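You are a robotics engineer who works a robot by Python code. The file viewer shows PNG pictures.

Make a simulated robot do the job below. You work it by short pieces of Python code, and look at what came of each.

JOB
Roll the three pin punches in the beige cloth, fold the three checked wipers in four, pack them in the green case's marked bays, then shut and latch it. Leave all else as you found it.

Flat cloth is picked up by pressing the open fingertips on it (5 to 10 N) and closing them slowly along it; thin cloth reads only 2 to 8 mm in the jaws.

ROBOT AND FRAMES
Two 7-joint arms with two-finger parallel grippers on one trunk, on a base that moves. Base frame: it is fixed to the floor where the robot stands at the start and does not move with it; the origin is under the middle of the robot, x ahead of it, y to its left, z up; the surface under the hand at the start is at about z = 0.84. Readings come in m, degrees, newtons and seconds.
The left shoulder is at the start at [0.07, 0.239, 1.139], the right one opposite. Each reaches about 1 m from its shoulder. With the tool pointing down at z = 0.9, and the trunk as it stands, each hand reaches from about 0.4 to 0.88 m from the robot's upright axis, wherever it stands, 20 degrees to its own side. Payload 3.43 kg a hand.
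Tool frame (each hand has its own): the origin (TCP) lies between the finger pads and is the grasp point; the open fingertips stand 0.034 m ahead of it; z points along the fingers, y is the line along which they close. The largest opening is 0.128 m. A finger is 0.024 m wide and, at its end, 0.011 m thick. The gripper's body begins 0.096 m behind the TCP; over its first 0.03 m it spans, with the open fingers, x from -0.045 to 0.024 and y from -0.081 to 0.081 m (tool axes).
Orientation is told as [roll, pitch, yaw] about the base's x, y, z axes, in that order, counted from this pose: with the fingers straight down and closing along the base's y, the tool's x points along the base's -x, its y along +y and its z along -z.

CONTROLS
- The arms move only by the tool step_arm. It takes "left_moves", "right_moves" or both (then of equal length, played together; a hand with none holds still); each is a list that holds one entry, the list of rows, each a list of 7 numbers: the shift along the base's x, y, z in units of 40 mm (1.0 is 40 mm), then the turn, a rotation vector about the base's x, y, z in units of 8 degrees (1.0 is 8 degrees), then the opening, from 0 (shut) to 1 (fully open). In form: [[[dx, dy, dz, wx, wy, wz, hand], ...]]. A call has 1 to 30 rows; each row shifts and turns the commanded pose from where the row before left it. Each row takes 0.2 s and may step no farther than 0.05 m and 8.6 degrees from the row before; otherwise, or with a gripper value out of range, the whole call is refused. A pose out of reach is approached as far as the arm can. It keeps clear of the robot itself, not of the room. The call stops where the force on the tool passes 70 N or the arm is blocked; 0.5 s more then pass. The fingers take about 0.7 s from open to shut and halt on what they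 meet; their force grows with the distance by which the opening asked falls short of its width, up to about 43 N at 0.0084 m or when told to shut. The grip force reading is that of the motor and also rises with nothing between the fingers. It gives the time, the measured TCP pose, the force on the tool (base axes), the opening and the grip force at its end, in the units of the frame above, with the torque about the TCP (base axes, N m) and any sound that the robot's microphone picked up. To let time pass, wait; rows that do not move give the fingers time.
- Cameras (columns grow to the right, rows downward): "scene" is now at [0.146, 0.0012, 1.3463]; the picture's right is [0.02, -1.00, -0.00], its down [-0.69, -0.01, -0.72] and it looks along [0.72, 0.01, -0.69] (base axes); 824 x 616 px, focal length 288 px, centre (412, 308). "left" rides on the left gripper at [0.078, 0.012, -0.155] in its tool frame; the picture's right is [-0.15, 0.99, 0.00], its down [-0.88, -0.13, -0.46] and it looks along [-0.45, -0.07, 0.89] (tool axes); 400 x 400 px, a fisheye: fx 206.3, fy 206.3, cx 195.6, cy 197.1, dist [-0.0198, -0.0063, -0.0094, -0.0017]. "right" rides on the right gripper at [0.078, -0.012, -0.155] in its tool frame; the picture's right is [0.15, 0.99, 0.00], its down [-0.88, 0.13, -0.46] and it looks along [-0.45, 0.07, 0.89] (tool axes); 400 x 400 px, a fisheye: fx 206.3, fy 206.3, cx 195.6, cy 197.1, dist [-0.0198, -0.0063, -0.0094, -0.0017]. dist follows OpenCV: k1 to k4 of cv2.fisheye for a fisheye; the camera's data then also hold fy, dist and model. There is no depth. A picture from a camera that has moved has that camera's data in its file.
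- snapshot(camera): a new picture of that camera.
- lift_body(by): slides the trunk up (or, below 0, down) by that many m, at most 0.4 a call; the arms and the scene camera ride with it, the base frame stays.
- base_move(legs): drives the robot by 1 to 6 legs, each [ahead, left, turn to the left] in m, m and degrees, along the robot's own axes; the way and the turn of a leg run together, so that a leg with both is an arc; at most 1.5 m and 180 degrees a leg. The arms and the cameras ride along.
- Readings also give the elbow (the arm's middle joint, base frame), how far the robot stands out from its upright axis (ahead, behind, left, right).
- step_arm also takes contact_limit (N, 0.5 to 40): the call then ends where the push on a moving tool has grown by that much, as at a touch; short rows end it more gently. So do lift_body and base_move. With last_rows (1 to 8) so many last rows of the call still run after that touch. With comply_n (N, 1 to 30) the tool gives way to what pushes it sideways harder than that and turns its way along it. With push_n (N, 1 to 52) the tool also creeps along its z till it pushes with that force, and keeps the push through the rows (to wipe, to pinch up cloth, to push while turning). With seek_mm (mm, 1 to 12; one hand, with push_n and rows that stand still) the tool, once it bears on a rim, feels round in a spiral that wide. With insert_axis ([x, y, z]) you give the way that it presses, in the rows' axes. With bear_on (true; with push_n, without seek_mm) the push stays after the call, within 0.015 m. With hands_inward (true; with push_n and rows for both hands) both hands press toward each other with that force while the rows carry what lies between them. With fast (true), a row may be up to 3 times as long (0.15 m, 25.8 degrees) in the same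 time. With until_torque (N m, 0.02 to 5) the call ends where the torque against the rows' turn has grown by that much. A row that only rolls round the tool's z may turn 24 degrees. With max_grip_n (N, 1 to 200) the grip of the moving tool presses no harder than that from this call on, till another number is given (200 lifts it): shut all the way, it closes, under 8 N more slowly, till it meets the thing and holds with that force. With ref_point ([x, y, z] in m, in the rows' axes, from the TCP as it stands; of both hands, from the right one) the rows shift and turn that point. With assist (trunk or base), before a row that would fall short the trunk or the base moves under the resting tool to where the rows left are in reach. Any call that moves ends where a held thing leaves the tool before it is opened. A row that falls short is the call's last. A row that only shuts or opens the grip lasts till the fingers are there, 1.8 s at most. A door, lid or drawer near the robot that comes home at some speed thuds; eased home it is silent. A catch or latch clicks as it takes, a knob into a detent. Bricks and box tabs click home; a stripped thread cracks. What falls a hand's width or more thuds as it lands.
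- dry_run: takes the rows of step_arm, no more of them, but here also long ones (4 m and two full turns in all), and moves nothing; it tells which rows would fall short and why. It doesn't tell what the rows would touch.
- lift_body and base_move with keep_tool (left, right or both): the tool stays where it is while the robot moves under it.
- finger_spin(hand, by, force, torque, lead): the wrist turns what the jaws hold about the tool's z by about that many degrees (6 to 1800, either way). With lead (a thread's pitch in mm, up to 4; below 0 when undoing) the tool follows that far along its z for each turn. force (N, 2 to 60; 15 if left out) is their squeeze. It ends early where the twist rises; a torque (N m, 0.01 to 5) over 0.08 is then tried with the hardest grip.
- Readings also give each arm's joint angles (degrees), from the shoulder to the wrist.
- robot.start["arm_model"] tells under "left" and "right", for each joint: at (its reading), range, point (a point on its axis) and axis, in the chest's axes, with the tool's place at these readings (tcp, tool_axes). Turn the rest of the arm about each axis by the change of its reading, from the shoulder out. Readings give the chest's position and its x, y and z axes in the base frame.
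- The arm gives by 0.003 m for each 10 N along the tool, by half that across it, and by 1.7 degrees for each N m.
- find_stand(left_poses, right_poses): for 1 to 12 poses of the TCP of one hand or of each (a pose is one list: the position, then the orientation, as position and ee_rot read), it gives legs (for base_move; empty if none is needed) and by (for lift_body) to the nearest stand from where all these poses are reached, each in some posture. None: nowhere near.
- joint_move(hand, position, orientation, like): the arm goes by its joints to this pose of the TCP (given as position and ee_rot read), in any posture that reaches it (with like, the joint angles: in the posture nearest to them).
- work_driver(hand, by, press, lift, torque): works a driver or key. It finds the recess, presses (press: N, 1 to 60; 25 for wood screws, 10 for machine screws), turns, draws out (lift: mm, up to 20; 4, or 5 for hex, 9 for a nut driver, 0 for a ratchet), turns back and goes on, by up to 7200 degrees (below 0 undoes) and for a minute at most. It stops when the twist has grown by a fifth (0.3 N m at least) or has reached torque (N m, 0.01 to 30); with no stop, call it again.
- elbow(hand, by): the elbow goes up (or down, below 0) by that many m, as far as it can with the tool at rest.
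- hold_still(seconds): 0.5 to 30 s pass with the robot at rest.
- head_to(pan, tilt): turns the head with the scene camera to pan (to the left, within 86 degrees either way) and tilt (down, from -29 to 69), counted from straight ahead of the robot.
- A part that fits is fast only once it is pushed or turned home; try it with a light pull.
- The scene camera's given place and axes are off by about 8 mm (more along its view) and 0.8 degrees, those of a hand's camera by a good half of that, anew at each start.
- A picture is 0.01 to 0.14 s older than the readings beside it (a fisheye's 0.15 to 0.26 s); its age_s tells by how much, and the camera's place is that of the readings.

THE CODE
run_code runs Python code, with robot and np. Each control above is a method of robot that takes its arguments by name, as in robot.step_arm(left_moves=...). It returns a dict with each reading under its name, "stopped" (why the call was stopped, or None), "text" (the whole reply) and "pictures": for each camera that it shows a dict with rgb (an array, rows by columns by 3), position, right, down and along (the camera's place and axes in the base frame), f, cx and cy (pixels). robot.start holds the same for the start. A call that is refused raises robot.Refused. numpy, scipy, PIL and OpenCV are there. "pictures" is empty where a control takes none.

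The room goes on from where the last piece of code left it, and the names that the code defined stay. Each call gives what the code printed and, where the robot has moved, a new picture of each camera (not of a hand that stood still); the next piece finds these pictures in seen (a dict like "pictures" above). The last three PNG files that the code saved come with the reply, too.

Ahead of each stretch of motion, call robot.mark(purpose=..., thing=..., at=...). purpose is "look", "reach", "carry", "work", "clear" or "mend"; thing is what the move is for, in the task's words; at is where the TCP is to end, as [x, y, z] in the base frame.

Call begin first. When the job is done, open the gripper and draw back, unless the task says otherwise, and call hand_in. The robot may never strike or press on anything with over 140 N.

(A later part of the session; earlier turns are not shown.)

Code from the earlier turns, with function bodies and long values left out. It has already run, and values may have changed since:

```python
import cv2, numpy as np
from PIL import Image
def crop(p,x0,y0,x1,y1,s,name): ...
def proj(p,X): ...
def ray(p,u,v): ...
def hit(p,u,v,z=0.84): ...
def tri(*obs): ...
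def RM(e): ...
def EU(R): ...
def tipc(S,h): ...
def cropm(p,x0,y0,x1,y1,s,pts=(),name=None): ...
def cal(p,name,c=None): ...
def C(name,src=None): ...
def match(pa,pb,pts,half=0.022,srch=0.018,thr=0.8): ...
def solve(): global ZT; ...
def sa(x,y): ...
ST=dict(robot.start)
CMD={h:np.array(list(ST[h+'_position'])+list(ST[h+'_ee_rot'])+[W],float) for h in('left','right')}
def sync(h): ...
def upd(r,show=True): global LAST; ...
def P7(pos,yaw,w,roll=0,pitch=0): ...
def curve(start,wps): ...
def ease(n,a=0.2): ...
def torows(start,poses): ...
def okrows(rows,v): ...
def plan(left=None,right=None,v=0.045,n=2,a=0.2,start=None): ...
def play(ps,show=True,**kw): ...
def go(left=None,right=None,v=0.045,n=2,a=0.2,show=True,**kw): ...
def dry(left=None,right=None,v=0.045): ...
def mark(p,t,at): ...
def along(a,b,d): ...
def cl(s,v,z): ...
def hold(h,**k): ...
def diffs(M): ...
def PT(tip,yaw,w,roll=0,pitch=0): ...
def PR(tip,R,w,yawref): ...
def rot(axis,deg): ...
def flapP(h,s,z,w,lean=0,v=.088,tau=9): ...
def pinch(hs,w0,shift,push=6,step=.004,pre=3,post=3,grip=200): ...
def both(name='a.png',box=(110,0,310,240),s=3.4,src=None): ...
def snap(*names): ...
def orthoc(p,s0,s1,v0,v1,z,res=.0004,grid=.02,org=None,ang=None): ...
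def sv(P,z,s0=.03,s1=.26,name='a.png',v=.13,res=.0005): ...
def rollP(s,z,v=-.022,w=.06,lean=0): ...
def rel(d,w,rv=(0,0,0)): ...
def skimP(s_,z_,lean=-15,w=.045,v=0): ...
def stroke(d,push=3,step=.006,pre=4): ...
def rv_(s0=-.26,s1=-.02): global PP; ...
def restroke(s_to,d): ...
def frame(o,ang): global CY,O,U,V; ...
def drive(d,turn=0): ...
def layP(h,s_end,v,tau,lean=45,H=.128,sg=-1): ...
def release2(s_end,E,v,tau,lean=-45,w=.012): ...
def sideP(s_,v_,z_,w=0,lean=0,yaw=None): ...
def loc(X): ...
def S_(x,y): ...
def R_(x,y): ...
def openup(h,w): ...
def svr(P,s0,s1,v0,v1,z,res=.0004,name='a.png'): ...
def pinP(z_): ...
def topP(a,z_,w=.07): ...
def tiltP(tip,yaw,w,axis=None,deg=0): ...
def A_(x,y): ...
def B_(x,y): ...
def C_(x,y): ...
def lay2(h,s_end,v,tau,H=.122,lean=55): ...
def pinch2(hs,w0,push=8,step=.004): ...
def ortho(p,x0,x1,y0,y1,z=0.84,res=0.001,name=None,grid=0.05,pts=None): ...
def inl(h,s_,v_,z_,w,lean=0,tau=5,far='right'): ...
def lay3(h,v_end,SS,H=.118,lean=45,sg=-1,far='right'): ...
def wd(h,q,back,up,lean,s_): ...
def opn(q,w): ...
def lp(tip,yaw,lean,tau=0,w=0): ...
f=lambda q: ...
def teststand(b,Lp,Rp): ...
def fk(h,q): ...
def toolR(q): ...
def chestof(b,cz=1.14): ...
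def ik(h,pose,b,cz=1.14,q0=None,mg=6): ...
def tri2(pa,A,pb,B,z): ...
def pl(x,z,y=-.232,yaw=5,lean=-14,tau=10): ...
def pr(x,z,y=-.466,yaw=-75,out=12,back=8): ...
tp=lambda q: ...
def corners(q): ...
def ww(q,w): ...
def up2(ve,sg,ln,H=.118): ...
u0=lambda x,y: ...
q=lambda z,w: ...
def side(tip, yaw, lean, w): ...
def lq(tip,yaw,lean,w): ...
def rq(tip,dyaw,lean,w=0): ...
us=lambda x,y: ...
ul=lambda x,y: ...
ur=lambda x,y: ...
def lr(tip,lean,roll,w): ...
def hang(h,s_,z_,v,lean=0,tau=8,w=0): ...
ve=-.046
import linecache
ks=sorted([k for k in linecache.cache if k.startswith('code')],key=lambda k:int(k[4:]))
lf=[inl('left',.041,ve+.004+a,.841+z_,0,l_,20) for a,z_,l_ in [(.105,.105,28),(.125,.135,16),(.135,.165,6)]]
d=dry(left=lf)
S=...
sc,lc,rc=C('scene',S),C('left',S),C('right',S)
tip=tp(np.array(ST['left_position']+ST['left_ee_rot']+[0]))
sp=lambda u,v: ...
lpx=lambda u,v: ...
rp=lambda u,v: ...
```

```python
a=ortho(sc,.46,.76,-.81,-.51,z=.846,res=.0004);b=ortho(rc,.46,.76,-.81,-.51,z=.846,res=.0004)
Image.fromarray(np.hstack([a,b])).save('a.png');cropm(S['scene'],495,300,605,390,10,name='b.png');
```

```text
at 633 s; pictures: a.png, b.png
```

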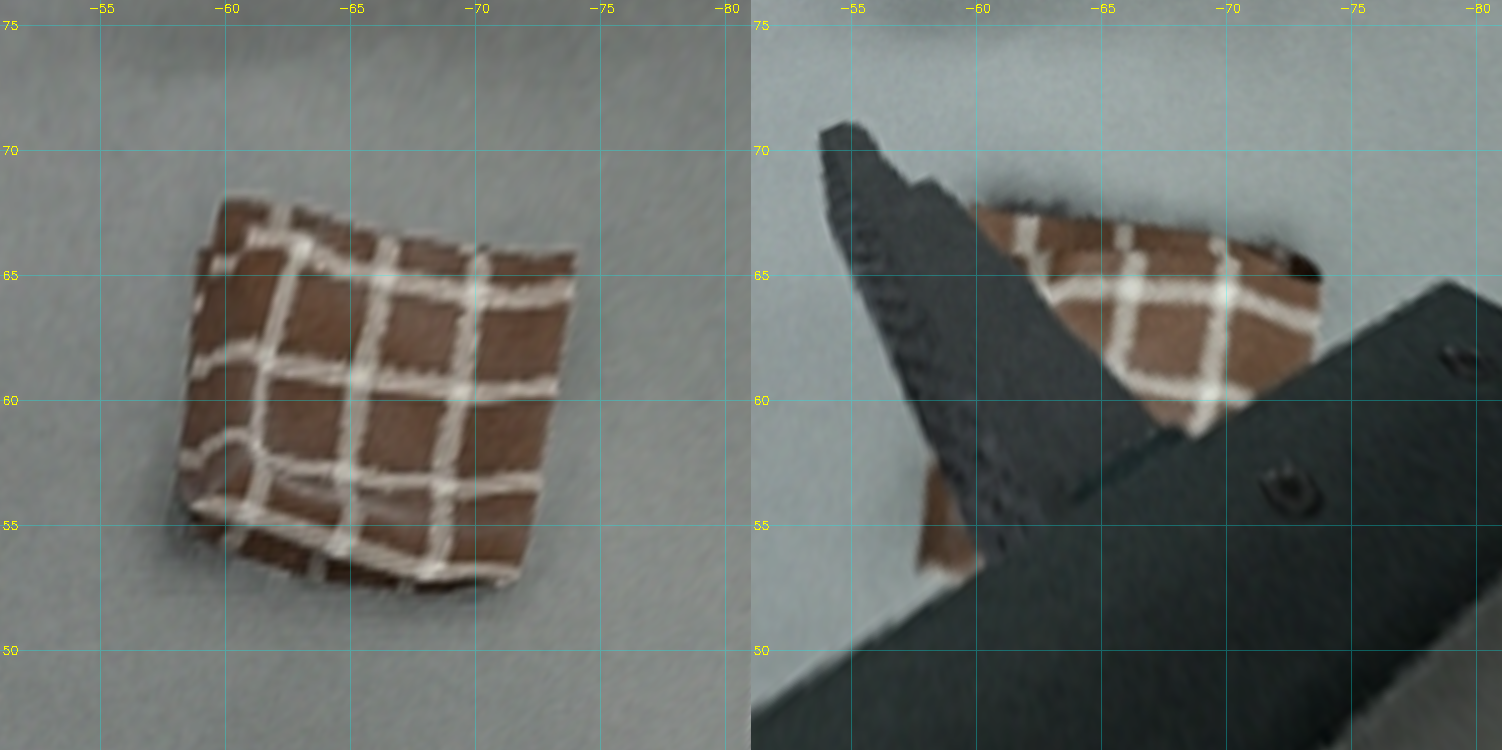

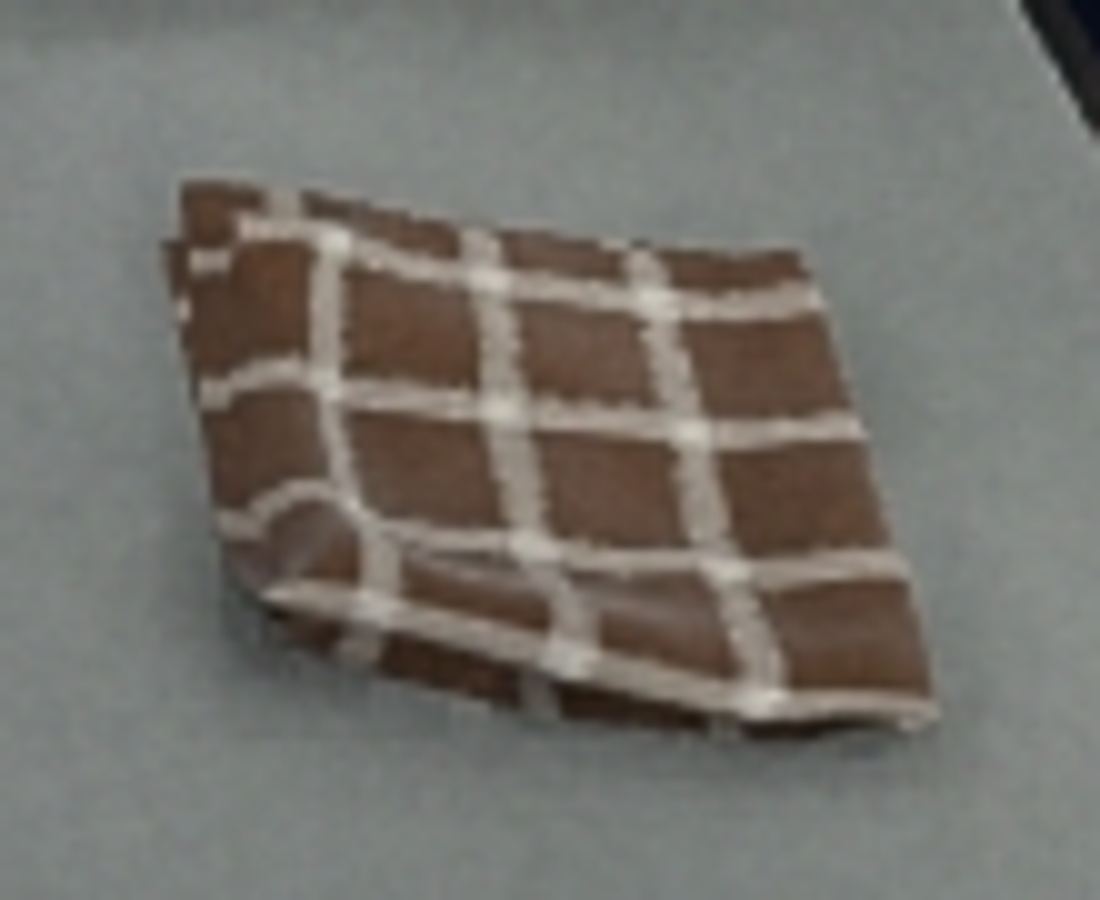

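```python
frame((.80,0),-2.5)
def bay(v,h,lean,s=.003,tau=26,yaw=-7.5,w=0): return lp(cl(s,v,.843+h+.0035),yaw,lean,tau,w)
print(lp([.68,-.268,1.006],2,6,20),CMD['left'])
Lw=[lp([.715,-.205,1.05],-1,2,22),lp([.78,-.05,1.068],-5,-3,25),bay(.11,.205,-3),bay(.132,.168,-2),bay(.118,.152,0)]
Rw=[P7([.67,-.64,1.0],-100,.04,roll=-8),P7([.588,-.706,.955],-9,.05)]
d=dry(left=Lw,right=Rw)
lay=[bay(.06,.133,6),bay(.024,.105,13),bay(-.003,.075,22),bay(-.028,.043,30),bay(-.044,.022,33)]
d2=dry(left=Lw+lay)
print(np.round(corners(lay[-1]),3))
```

```text
[  0.66849495  -0.27174344   1.03777453   6.38198413 -19.88580118
  -0.1787814    0.        ] [  0.67022432  -0.27286921   1.03777453   6.38198413 -19.88580118
  -0.1787814    0.        ]
every row is in reach
every row is in reach
[[ 0.766 -0.183  0.939]
 [ 0.784 -0.048  1.027]
 [ 0.707 -0.159  0.914]
 [ 0.724 -0.024  1.002]]
at 633 s; pictures: scene
```

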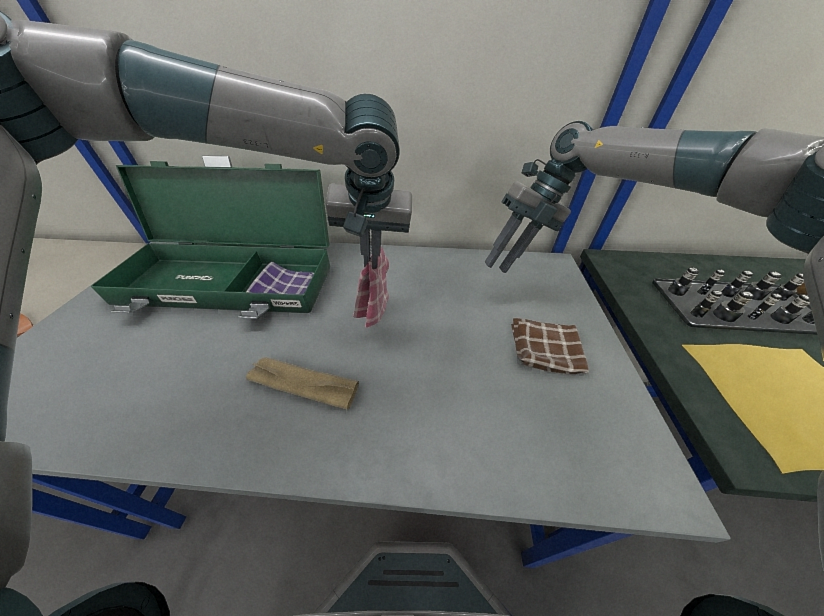

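```python
mark('carry','pink checked wiper',lay[-1])
go(left=Lw+lay[:1],right=Rw,v=.028,a=.2)
S=snap('left','right','scene');both('a.png',(70,40,330,280),3.4,S);cropm(S['scene'],170,190,340,330,6.5,name='b.png');
```

```text
t 639.4 stopped: None | base [0.0564, -0.3599, -0.3] chest z 1.14
  l [0.7905, 0.0603, 1.006] [6.8, -25.5, -10.2] w 0.0036 gf 7.2 F [-0.6, -1.3, 0.5] j [111, 55, -110, 90, -96, 68, -151]
  r [0.5877, -0.7062, 0.9509] [0.2, 0.2, -8.9] w 0.0486 gf 0.1 F [-0.1, -0.2, -0.2] j [108, 59, -106, 114, -82, 86, -118]
  > left joints allow a turn about the tool's z of: [20.0, -320.0]
  > right joints allow a turn about the tool's z of: [290.0, -50.0]
  > stops so far: 1, the hardest at 84 N
  ! left off by [ 0.0001  0.0017 -0.0039] 0.5
  ! right off by [-0.0003 -0.0002 -0.0041] 0.3
at 639 s; pictures: scene, right, left, a.png, b.png
```

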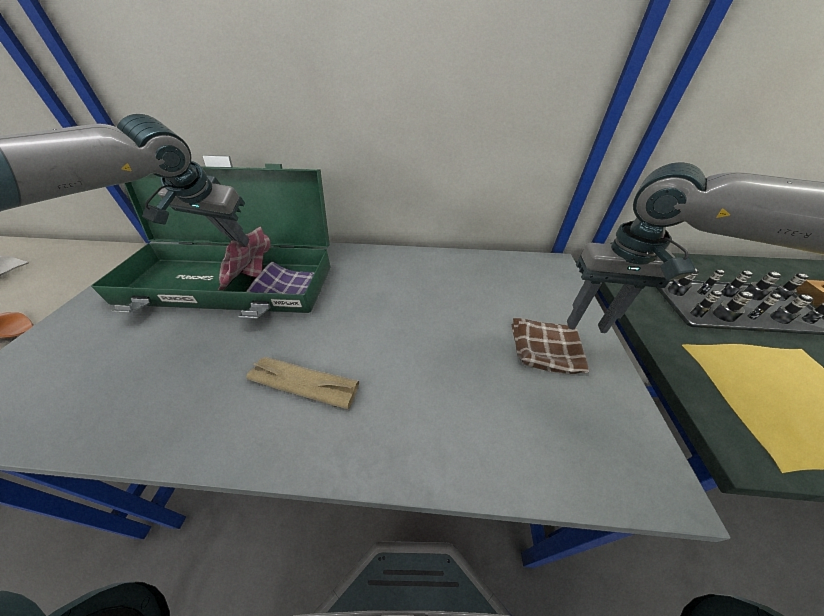

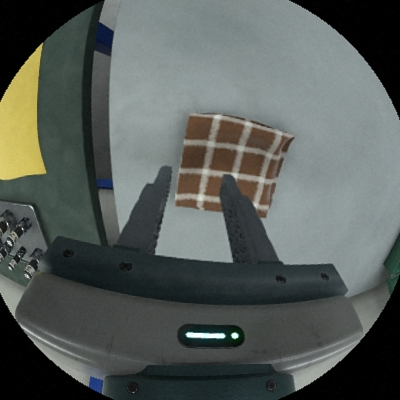

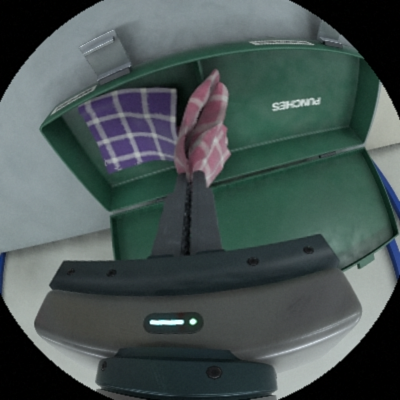

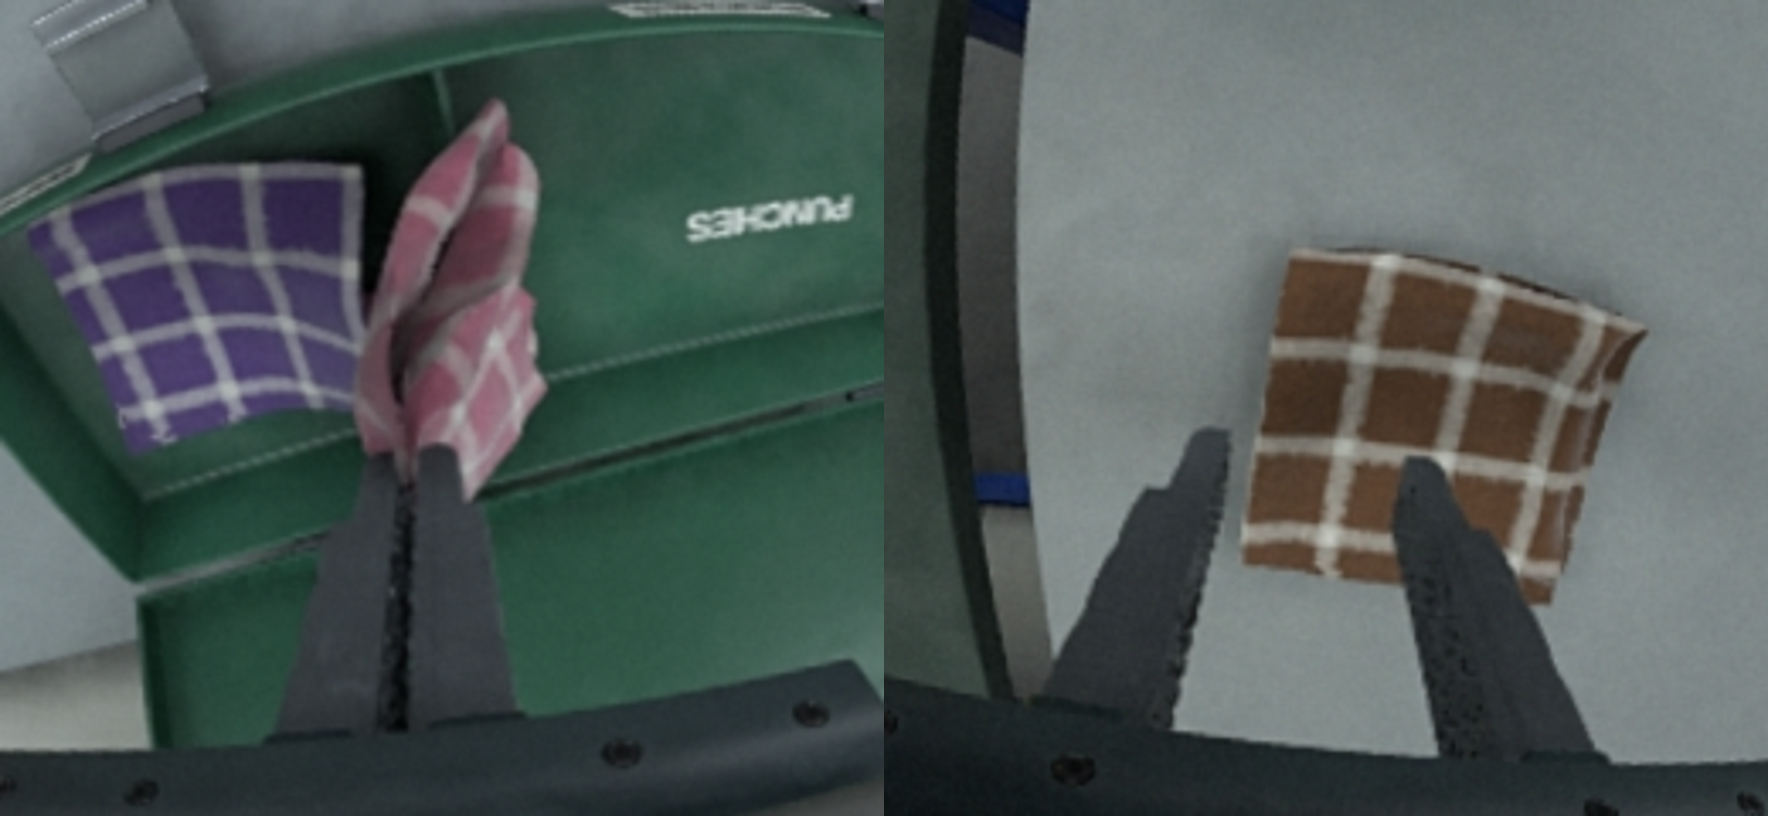

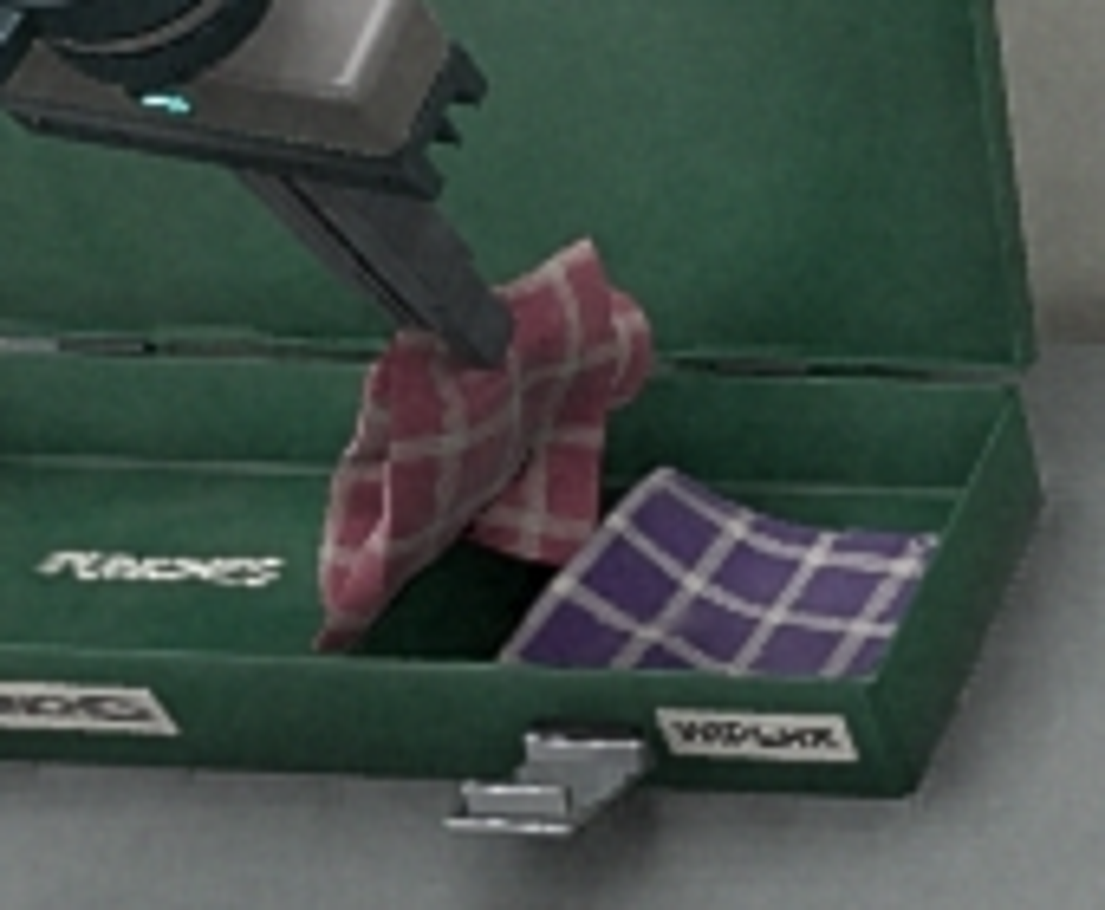

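```python
Lw=[bay(.10,.172,0,yaw=-3),bay(.14,.2,-3,yaw=3),bay(.172,.185,-2,yaw=6),bay(.172,.155,0,yaw=6),bay(.125,.146,2,yaw=1),bay(.06,.133,7,yaw=-4)]
d=dry(left=Lw)
if 'every row' in d['text']:
    mark('mend','pink checked wiper',Lw[-1])
    go(left=Lw,v=.02,a=.2)
    S=snap('left','scene');cropm(S['left'],70,40,330,280,3.6,name='a.png');cropm(S['scene'],170,190,340,330,6.5,name='b.png');
```

```text
every row is in reach
t 644.1 stopped: None | base [0.0564, -0.3599, -0.3] chest z 1.1409
  l [0.7899, 0.0576, 1.0061] [7.9, -25.5, -7.6] w 0.0036 gf 7.4 F [-0.5, -1.5, 1.3] j [111, 54, -110, 91, -98, 69, -146]
  r [0.5878, -0.7069, 0.9504] [0.2, 0.2, -8.9] w 0.0486 gf 0.1 F [-0.1, -0.3, -0.1] j [108, 60, -106, 114, -82, 86, -119]
  > left joints allow a turn about the tool's z of: [20.0, -320.0]
  > stops so far: 1, the hardest at 84 N
  ! left off by [-0.0006  0.0005 -0.0037] 0.3
at 644 s; pictures: scene, a.png, b.png
```

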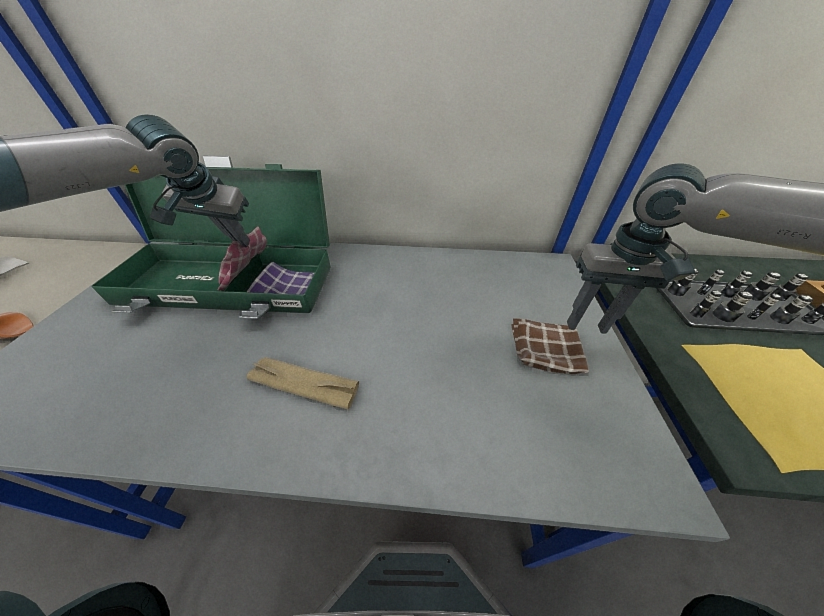

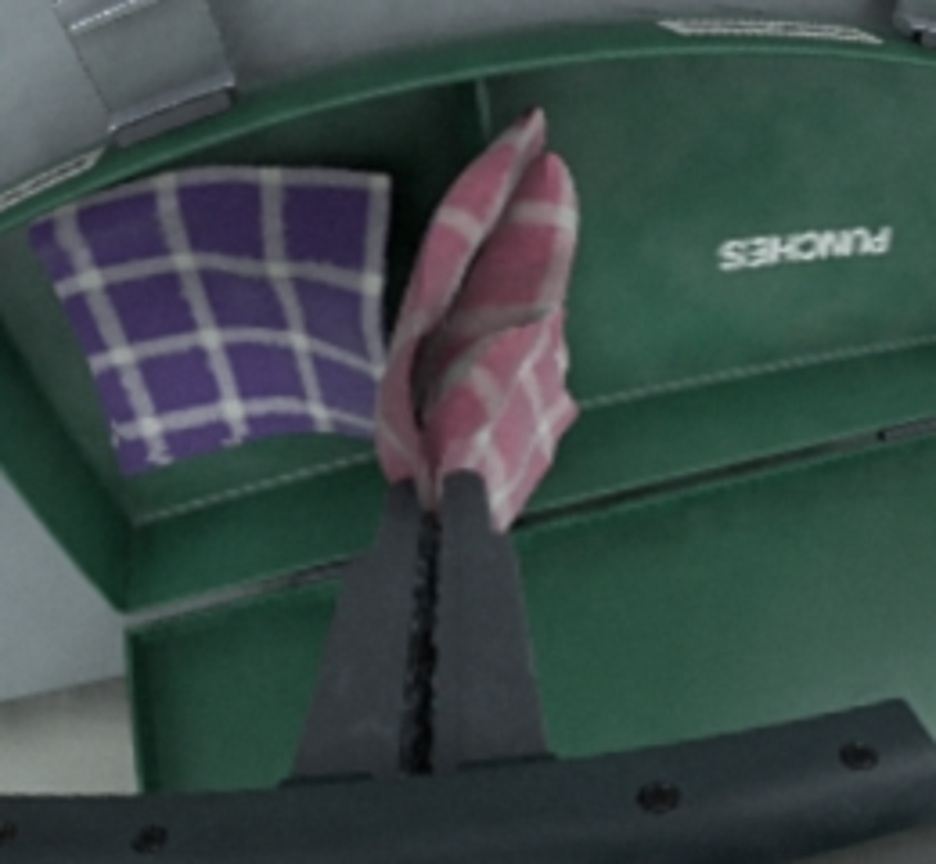

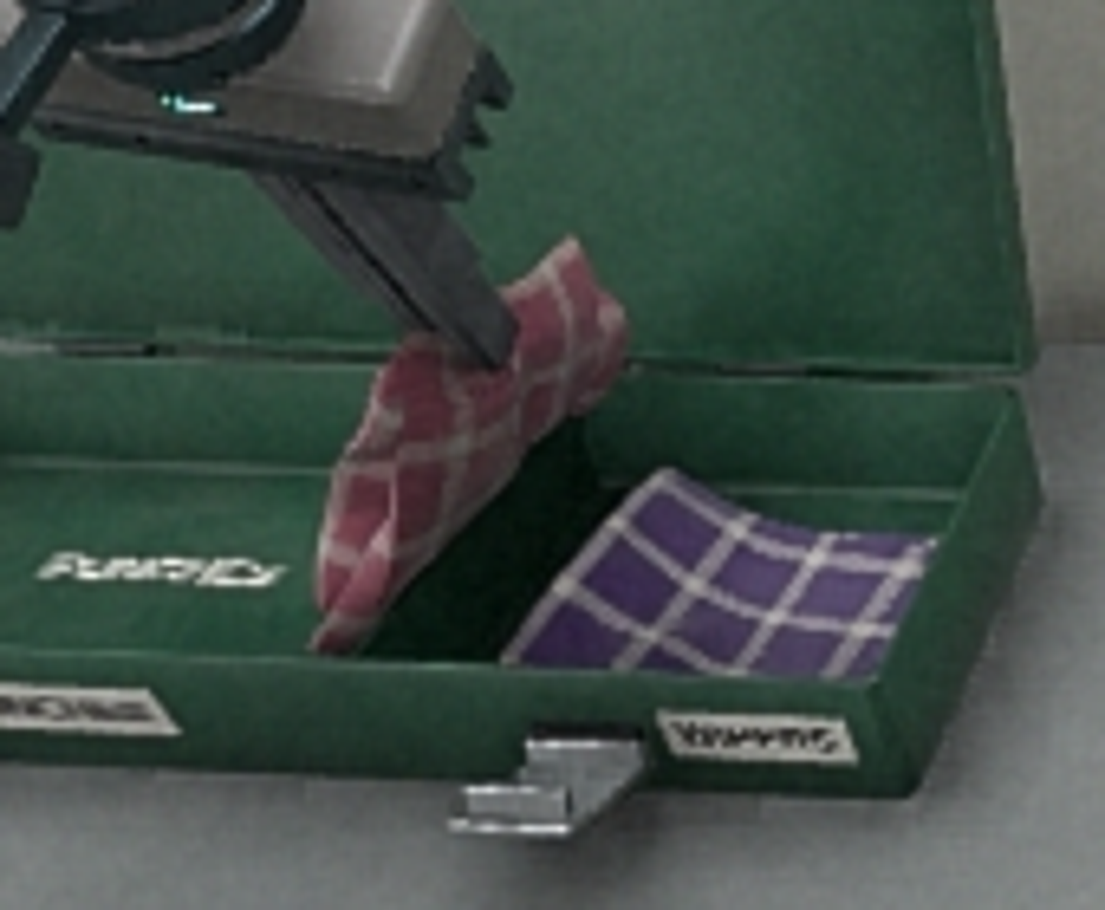

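```python
sc,lc=C('scene',S),C('left',S)
print(tri((sc,170+315/6.5,190+648/6.5),(lc,70+538/3.6,40+110/3.6)),tri((sc,170+570/6.5,190+238/6.5),(lc,70+500/3.6,40+532/3.6)))
lay=[bay(.024,.105,13,yaw=-5),bay(-.003,.075,22,yaw=-5),bay(-.028,.045,30,yaw=-5),bay(-.044,.024,33,yaw=-5)]
mark('carry','pink checked wiper',lay[-1])
go(left=lay,v=.016,a=.2)
S=snap('left','scene');cropm(S['left'],70,40,330,280,3.6,name='a.png');cropm(S['scene'],200,210,350,330,7,name='b.png');
```

```text
(array([0.73179176, 0.12613482, 0.88434125]), [0.00045229440720971983, 0.00045229440720983297]) (array([0.8798612 , 0.06889548, 0.95408519]), [0.021183800321657696, 0.021183800321657804])
t 647.9 stopped: None | base [0.0564, -0.3599, -0.3] chest z 1.1412
  l [0.7847, -0.0587, 0.8928] [36.1, -21.2, -19.6] w 0.0036 gf 7.2 F [-1.2, -3.4, 2.8] j [103, 33, -121, 99, -122, 81, -119]
  r [0.5877, -0.7075, 0.9502] [0.2, 0.2, -9.0] w 0.0486 gf 0.0 F [0.1, -0.2, -0.2] j [108, 60, -106, 114, -82, 86, -119]
  > left joints allow a turn about the tool's z of: [60.0, -330.0]
  > stops so far: 1, the hardest at 84 N
  ! left off by [-0.0001  0.0007 -0.0033] 0.6
at 648 s; pictures: scene, left, a.png, b.png
```

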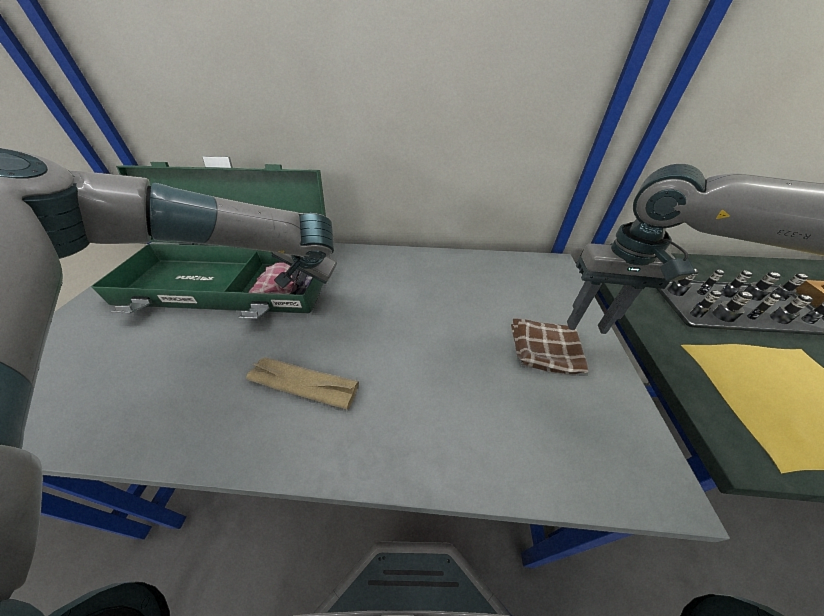

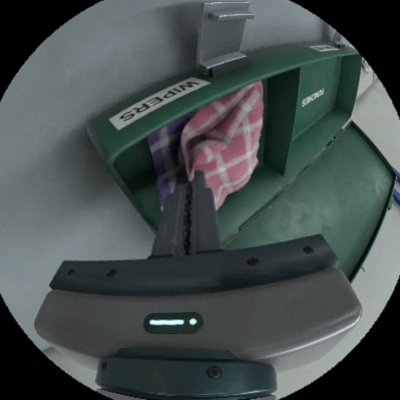

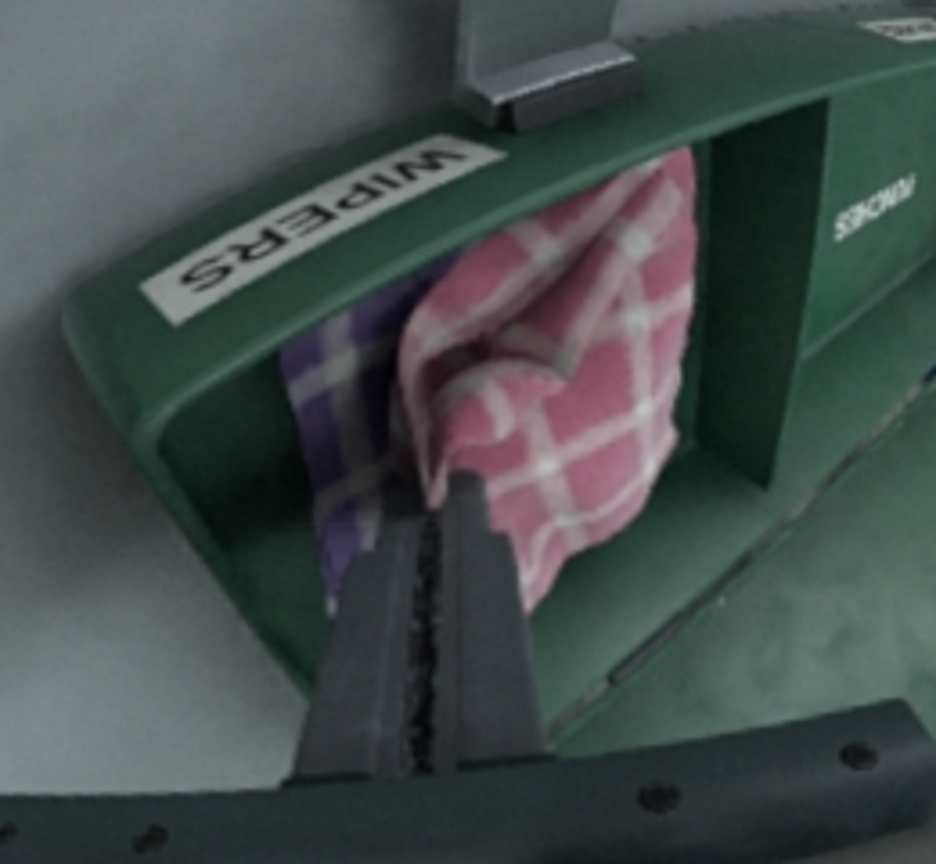

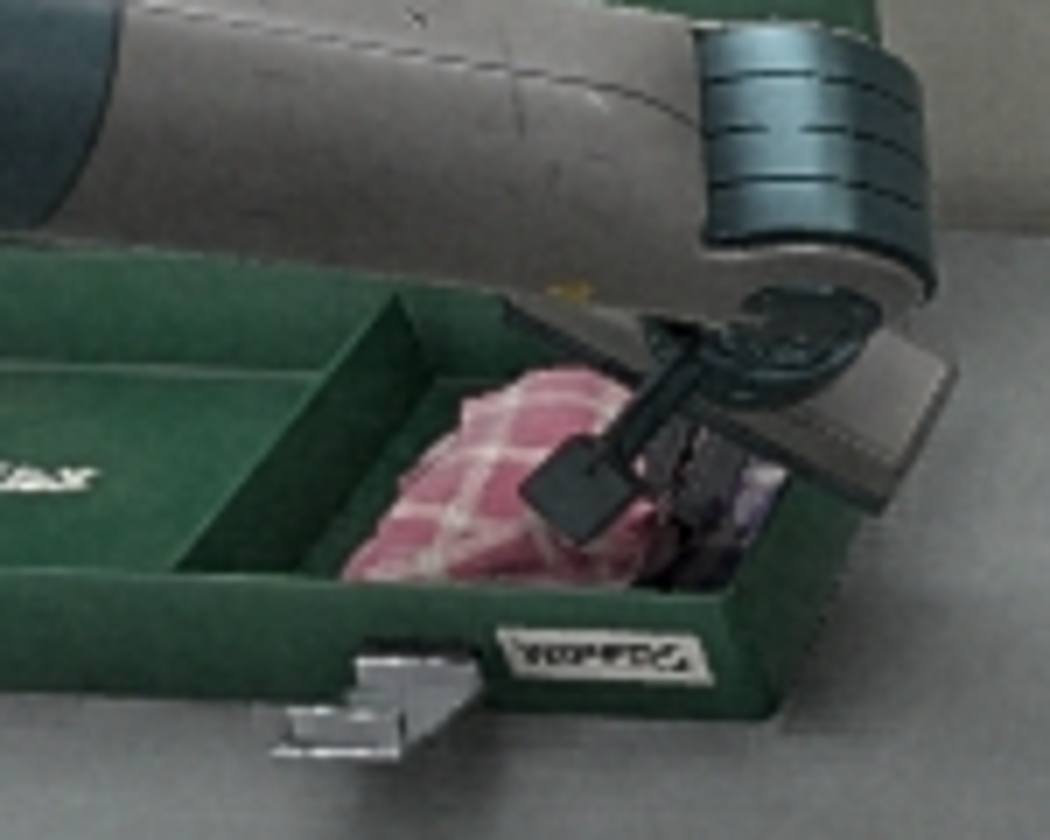

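```python
sc=C('scene',S)
ortho(sc,.40,.60,-.29,.02,z=.85,res=.00025,name='a.png',grid=.02);
b=ST['robot x, y, heading']
for pos,yaw in [((.50,-.145,.876),74.5),((.50,-.145,.98),74.5),((.78,.245,.88),87),((.78,.245,.97),87),((.80,.25,.88),87)]:
    e,q=ik('left',P7(pos,yaw,.07),b,q0=ST['left_joint angles']);print(pos,round(e,1),np.round(q))
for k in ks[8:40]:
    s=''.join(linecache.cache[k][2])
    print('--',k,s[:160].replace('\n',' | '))
```

```text
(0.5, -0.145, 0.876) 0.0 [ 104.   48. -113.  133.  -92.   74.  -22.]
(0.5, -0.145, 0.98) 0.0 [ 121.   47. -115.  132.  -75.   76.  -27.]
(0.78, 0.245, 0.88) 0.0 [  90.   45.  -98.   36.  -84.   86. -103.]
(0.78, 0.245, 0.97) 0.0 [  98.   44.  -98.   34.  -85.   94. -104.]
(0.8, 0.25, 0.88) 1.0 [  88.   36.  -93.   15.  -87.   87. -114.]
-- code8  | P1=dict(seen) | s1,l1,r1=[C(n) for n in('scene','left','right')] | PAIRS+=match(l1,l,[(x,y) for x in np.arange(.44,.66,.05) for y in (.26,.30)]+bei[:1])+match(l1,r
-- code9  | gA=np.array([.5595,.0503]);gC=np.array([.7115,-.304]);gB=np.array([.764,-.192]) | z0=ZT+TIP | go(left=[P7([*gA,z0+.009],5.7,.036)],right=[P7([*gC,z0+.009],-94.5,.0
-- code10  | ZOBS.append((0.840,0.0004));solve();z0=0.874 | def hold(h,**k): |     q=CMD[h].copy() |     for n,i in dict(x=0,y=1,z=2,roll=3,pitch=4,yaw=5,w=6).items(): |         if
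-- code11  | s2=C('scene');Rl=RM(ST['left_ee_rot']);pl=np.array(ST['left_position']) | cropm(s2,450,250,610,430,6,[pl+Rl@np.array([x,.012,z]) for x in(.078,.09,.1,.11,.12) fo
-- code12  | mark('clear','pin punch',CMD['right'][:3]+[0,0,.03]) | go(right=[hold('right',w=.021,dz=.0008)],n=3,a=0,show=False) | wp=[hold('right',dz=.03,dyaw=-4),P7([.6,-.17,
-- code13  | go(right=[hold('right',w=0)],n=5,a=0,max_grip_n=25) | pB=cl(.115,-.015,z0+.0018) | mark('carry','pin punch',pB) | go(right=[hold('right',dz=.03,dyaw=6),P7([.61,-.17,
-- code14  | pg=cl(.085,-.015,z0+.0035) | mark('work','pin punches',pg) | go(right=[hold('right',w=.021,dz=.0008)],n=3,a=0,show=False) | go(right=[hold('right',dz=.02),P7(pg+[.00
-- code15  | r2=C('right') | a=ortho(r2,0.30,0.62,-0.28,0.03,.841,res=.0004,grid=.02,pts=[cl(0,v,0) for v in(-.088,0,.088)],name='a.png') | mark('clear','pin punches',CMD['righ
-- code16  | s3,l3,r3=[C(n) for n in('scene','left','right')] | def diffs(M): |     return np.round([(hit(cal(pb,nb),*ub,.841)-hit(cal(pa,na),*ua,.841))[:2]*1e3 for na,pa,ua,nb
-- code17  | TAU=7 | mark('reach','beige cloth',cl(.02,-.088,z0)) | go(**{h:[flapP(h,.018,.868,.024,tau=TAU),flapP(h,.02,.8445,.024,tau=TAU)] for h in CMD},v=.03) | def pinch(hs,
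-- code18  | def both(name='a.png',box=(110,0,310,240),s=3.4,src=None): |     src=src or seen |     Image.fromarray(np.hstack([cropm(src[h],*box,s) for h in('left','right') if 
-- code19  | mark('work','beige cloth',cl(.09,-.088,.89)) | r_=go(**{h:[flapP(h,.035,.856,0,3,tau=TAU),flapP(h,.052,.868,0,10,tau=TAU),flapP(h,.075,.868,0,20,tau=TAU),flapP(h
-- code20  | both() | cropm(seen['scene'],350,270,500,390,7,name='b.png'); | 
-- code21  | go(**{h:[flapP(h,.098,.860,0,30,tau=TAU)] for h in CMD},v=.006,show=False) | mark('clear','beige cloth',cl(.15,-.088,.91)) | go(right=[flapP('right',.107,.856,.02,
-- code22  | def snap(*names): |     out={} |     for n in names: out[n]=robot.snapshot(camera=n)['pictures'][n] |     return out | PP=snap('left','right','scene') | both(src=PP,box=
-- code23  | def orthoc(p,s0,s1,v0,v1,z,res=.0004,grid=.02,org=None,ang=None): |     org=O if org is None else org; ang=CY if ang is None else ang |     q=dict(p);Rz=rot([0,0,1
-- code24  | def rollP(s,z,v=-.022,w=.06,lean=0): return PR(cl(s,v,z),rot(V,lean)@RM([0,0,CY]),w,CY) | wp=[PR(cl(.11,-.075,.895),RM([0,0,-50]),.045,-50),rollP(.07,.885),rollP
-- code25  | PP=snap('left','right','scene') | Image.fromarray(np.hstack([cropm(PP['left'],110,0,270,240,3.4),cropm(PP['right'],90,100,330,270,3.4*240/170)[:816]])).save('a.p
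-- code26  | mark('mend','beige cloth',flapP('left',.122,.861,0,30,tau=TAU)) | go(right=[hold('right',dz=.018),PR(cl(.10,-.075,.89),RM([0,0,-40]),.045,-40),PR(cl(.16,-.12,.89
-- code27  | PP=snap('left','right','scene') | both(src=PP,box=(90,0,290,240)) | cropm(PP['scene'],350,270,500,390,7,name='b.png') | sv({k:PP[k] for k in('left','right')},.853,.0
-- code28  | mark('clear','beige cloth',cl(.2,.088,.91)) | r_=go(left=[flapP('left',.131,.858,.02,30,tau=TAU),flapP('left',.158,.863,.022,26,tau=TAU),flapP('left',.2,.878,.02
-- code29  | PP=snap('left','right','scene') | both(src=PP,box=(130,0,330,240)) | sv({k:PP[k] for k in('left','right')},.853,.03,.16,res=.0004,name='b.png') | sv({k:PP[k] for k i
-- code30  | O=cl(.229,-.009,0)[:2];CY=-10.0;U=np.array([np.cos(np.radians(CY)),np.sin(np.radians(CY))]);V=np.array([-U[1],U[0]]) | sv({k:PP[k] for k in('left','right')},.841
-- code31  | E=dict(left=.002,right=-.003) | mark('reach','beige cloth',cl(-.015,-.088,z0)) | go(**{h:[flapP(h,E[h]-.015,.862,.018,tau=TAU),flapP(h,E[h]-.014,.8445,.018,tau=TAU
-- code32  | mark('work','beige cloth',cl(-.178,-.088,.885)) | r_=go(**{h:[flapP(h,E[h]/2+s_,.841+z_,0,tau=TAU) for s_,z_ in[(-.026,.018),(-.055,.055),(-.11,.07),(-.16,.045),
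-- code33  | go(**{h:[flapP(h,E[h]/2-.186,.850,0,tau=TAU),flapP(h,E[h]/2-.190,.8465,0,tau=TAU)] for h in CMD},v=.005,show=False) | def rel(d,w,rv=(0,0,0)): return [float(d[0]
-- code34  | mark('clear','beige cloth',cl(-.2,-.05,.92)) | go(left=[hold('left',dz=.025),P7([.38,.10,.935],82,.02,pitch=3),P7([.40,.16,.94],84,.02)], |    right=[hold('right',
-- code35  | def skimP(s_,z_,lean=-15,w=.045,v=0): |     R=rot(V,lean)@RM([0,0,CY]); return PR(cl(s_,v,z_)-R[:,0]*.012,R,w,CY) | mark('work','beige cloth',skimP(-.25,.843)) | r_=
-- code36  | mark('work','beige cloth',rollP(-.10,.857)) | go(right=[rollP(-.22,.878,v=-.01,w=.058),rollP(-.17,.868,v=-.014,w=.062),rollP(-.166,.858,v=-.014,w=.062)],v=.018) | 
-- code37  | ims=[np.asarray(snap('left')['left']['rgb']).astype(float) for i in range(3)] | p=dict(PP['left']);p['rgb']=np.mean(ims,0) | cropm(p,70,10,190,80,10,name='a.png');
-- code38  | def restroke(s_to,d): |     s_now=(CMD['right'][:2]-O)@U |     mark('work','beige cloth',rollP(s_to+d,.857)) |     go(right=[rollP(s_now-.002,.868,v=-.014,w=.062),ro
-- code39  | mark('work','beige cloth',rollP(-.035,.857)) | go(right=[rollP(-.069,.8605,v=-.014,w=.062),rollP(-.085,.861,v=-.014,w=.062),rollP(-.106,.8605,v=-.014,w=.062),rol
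at 648 s; pictures: a.png
```

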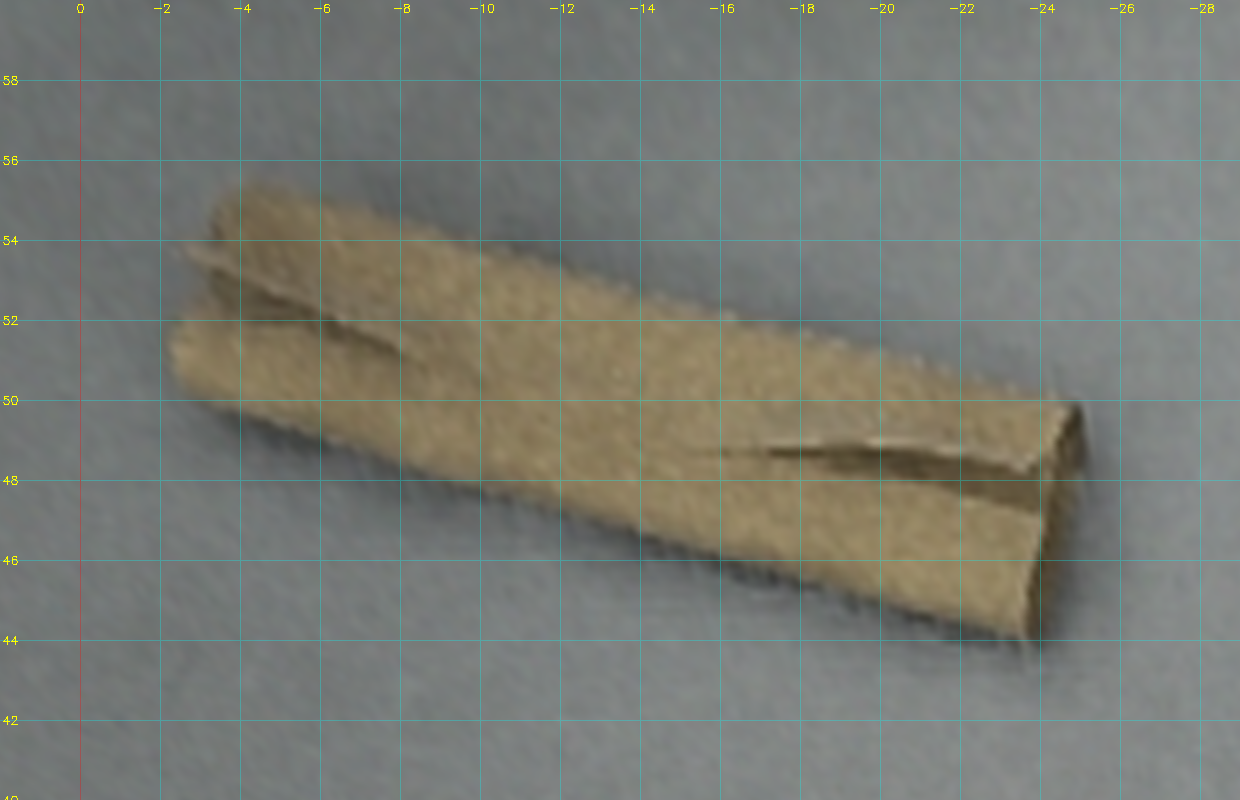

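```python
q1=openup('left',.018);zr=RM(q1[3:6])[:,2]
q2=q1.copy();q2[:3]-=zr*.03;q2[2]+=.003
q3=q1.copy();q3[:3]-=zr*.075;q3[2]+=.012;q3[6]=.025
Lw=[q2,q3,P7([.64,-.135,1.0],25,.06,roll=14,pitch=-8),P7([.497,-.145,.965],74.5,.088)]
d=dry(left=[q1]+Lw)
if 'every row' in d['text']:
    mark('clear','pink checked wiper',q3)
    go(left=[q1],n=3,a=0,show=False)
    go(left=Lw[:2],v=.02,a=.1,show=False)
    mark('reach','roll of pin punches',Lw[-1])
    go(left=Lw[2:],v=.04,a=.15)
    S=snap('left','right','scene');sc,lc,rc=C('scene',S),C('left',S),C('right',S)
    cropm(S['scene'],200,210,350,330,7,name='b.png')
    ortho(rc,.48,.72,-.80,-.54,z=.846,res=.0003,grid=.02,name='a.png')
```

```text
every row is in reach
  ! left off by [-0.0009  0.0011 -0.0044] 0.6
  ! left off by [-0.0007  0.0003 -0.0035] 0.5
t 653.6 stopped: None | base [0.0564, -0.3599, -0.3] chest z 1.1406
  l [0.4965, -0.1442, 0.9611] [0.4, 0.1, 74.5] w 0.0889 gf 0.1 F [0.8, -0.7, 0.2] j [112, 49, -106, 133, -79, 81, -24]
  r [0.5878, -0.7072, 0.9501] [0.2, 0.2, -8.9] w 0.0486 gf 0.1 F [-0.1, -0.6, -0.1] j [108, 60, -106, 114, -82, 86, -119]
  > left joints allow a turn about the tool's z of: [150.0, -200.0]
  > stops so far: 1, the hardest at 84 N
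  ! left off by [-0.0005  0.0008 -0.0039] 0.4
at 654 s; pictures: scene, left, b.png, a.png
```

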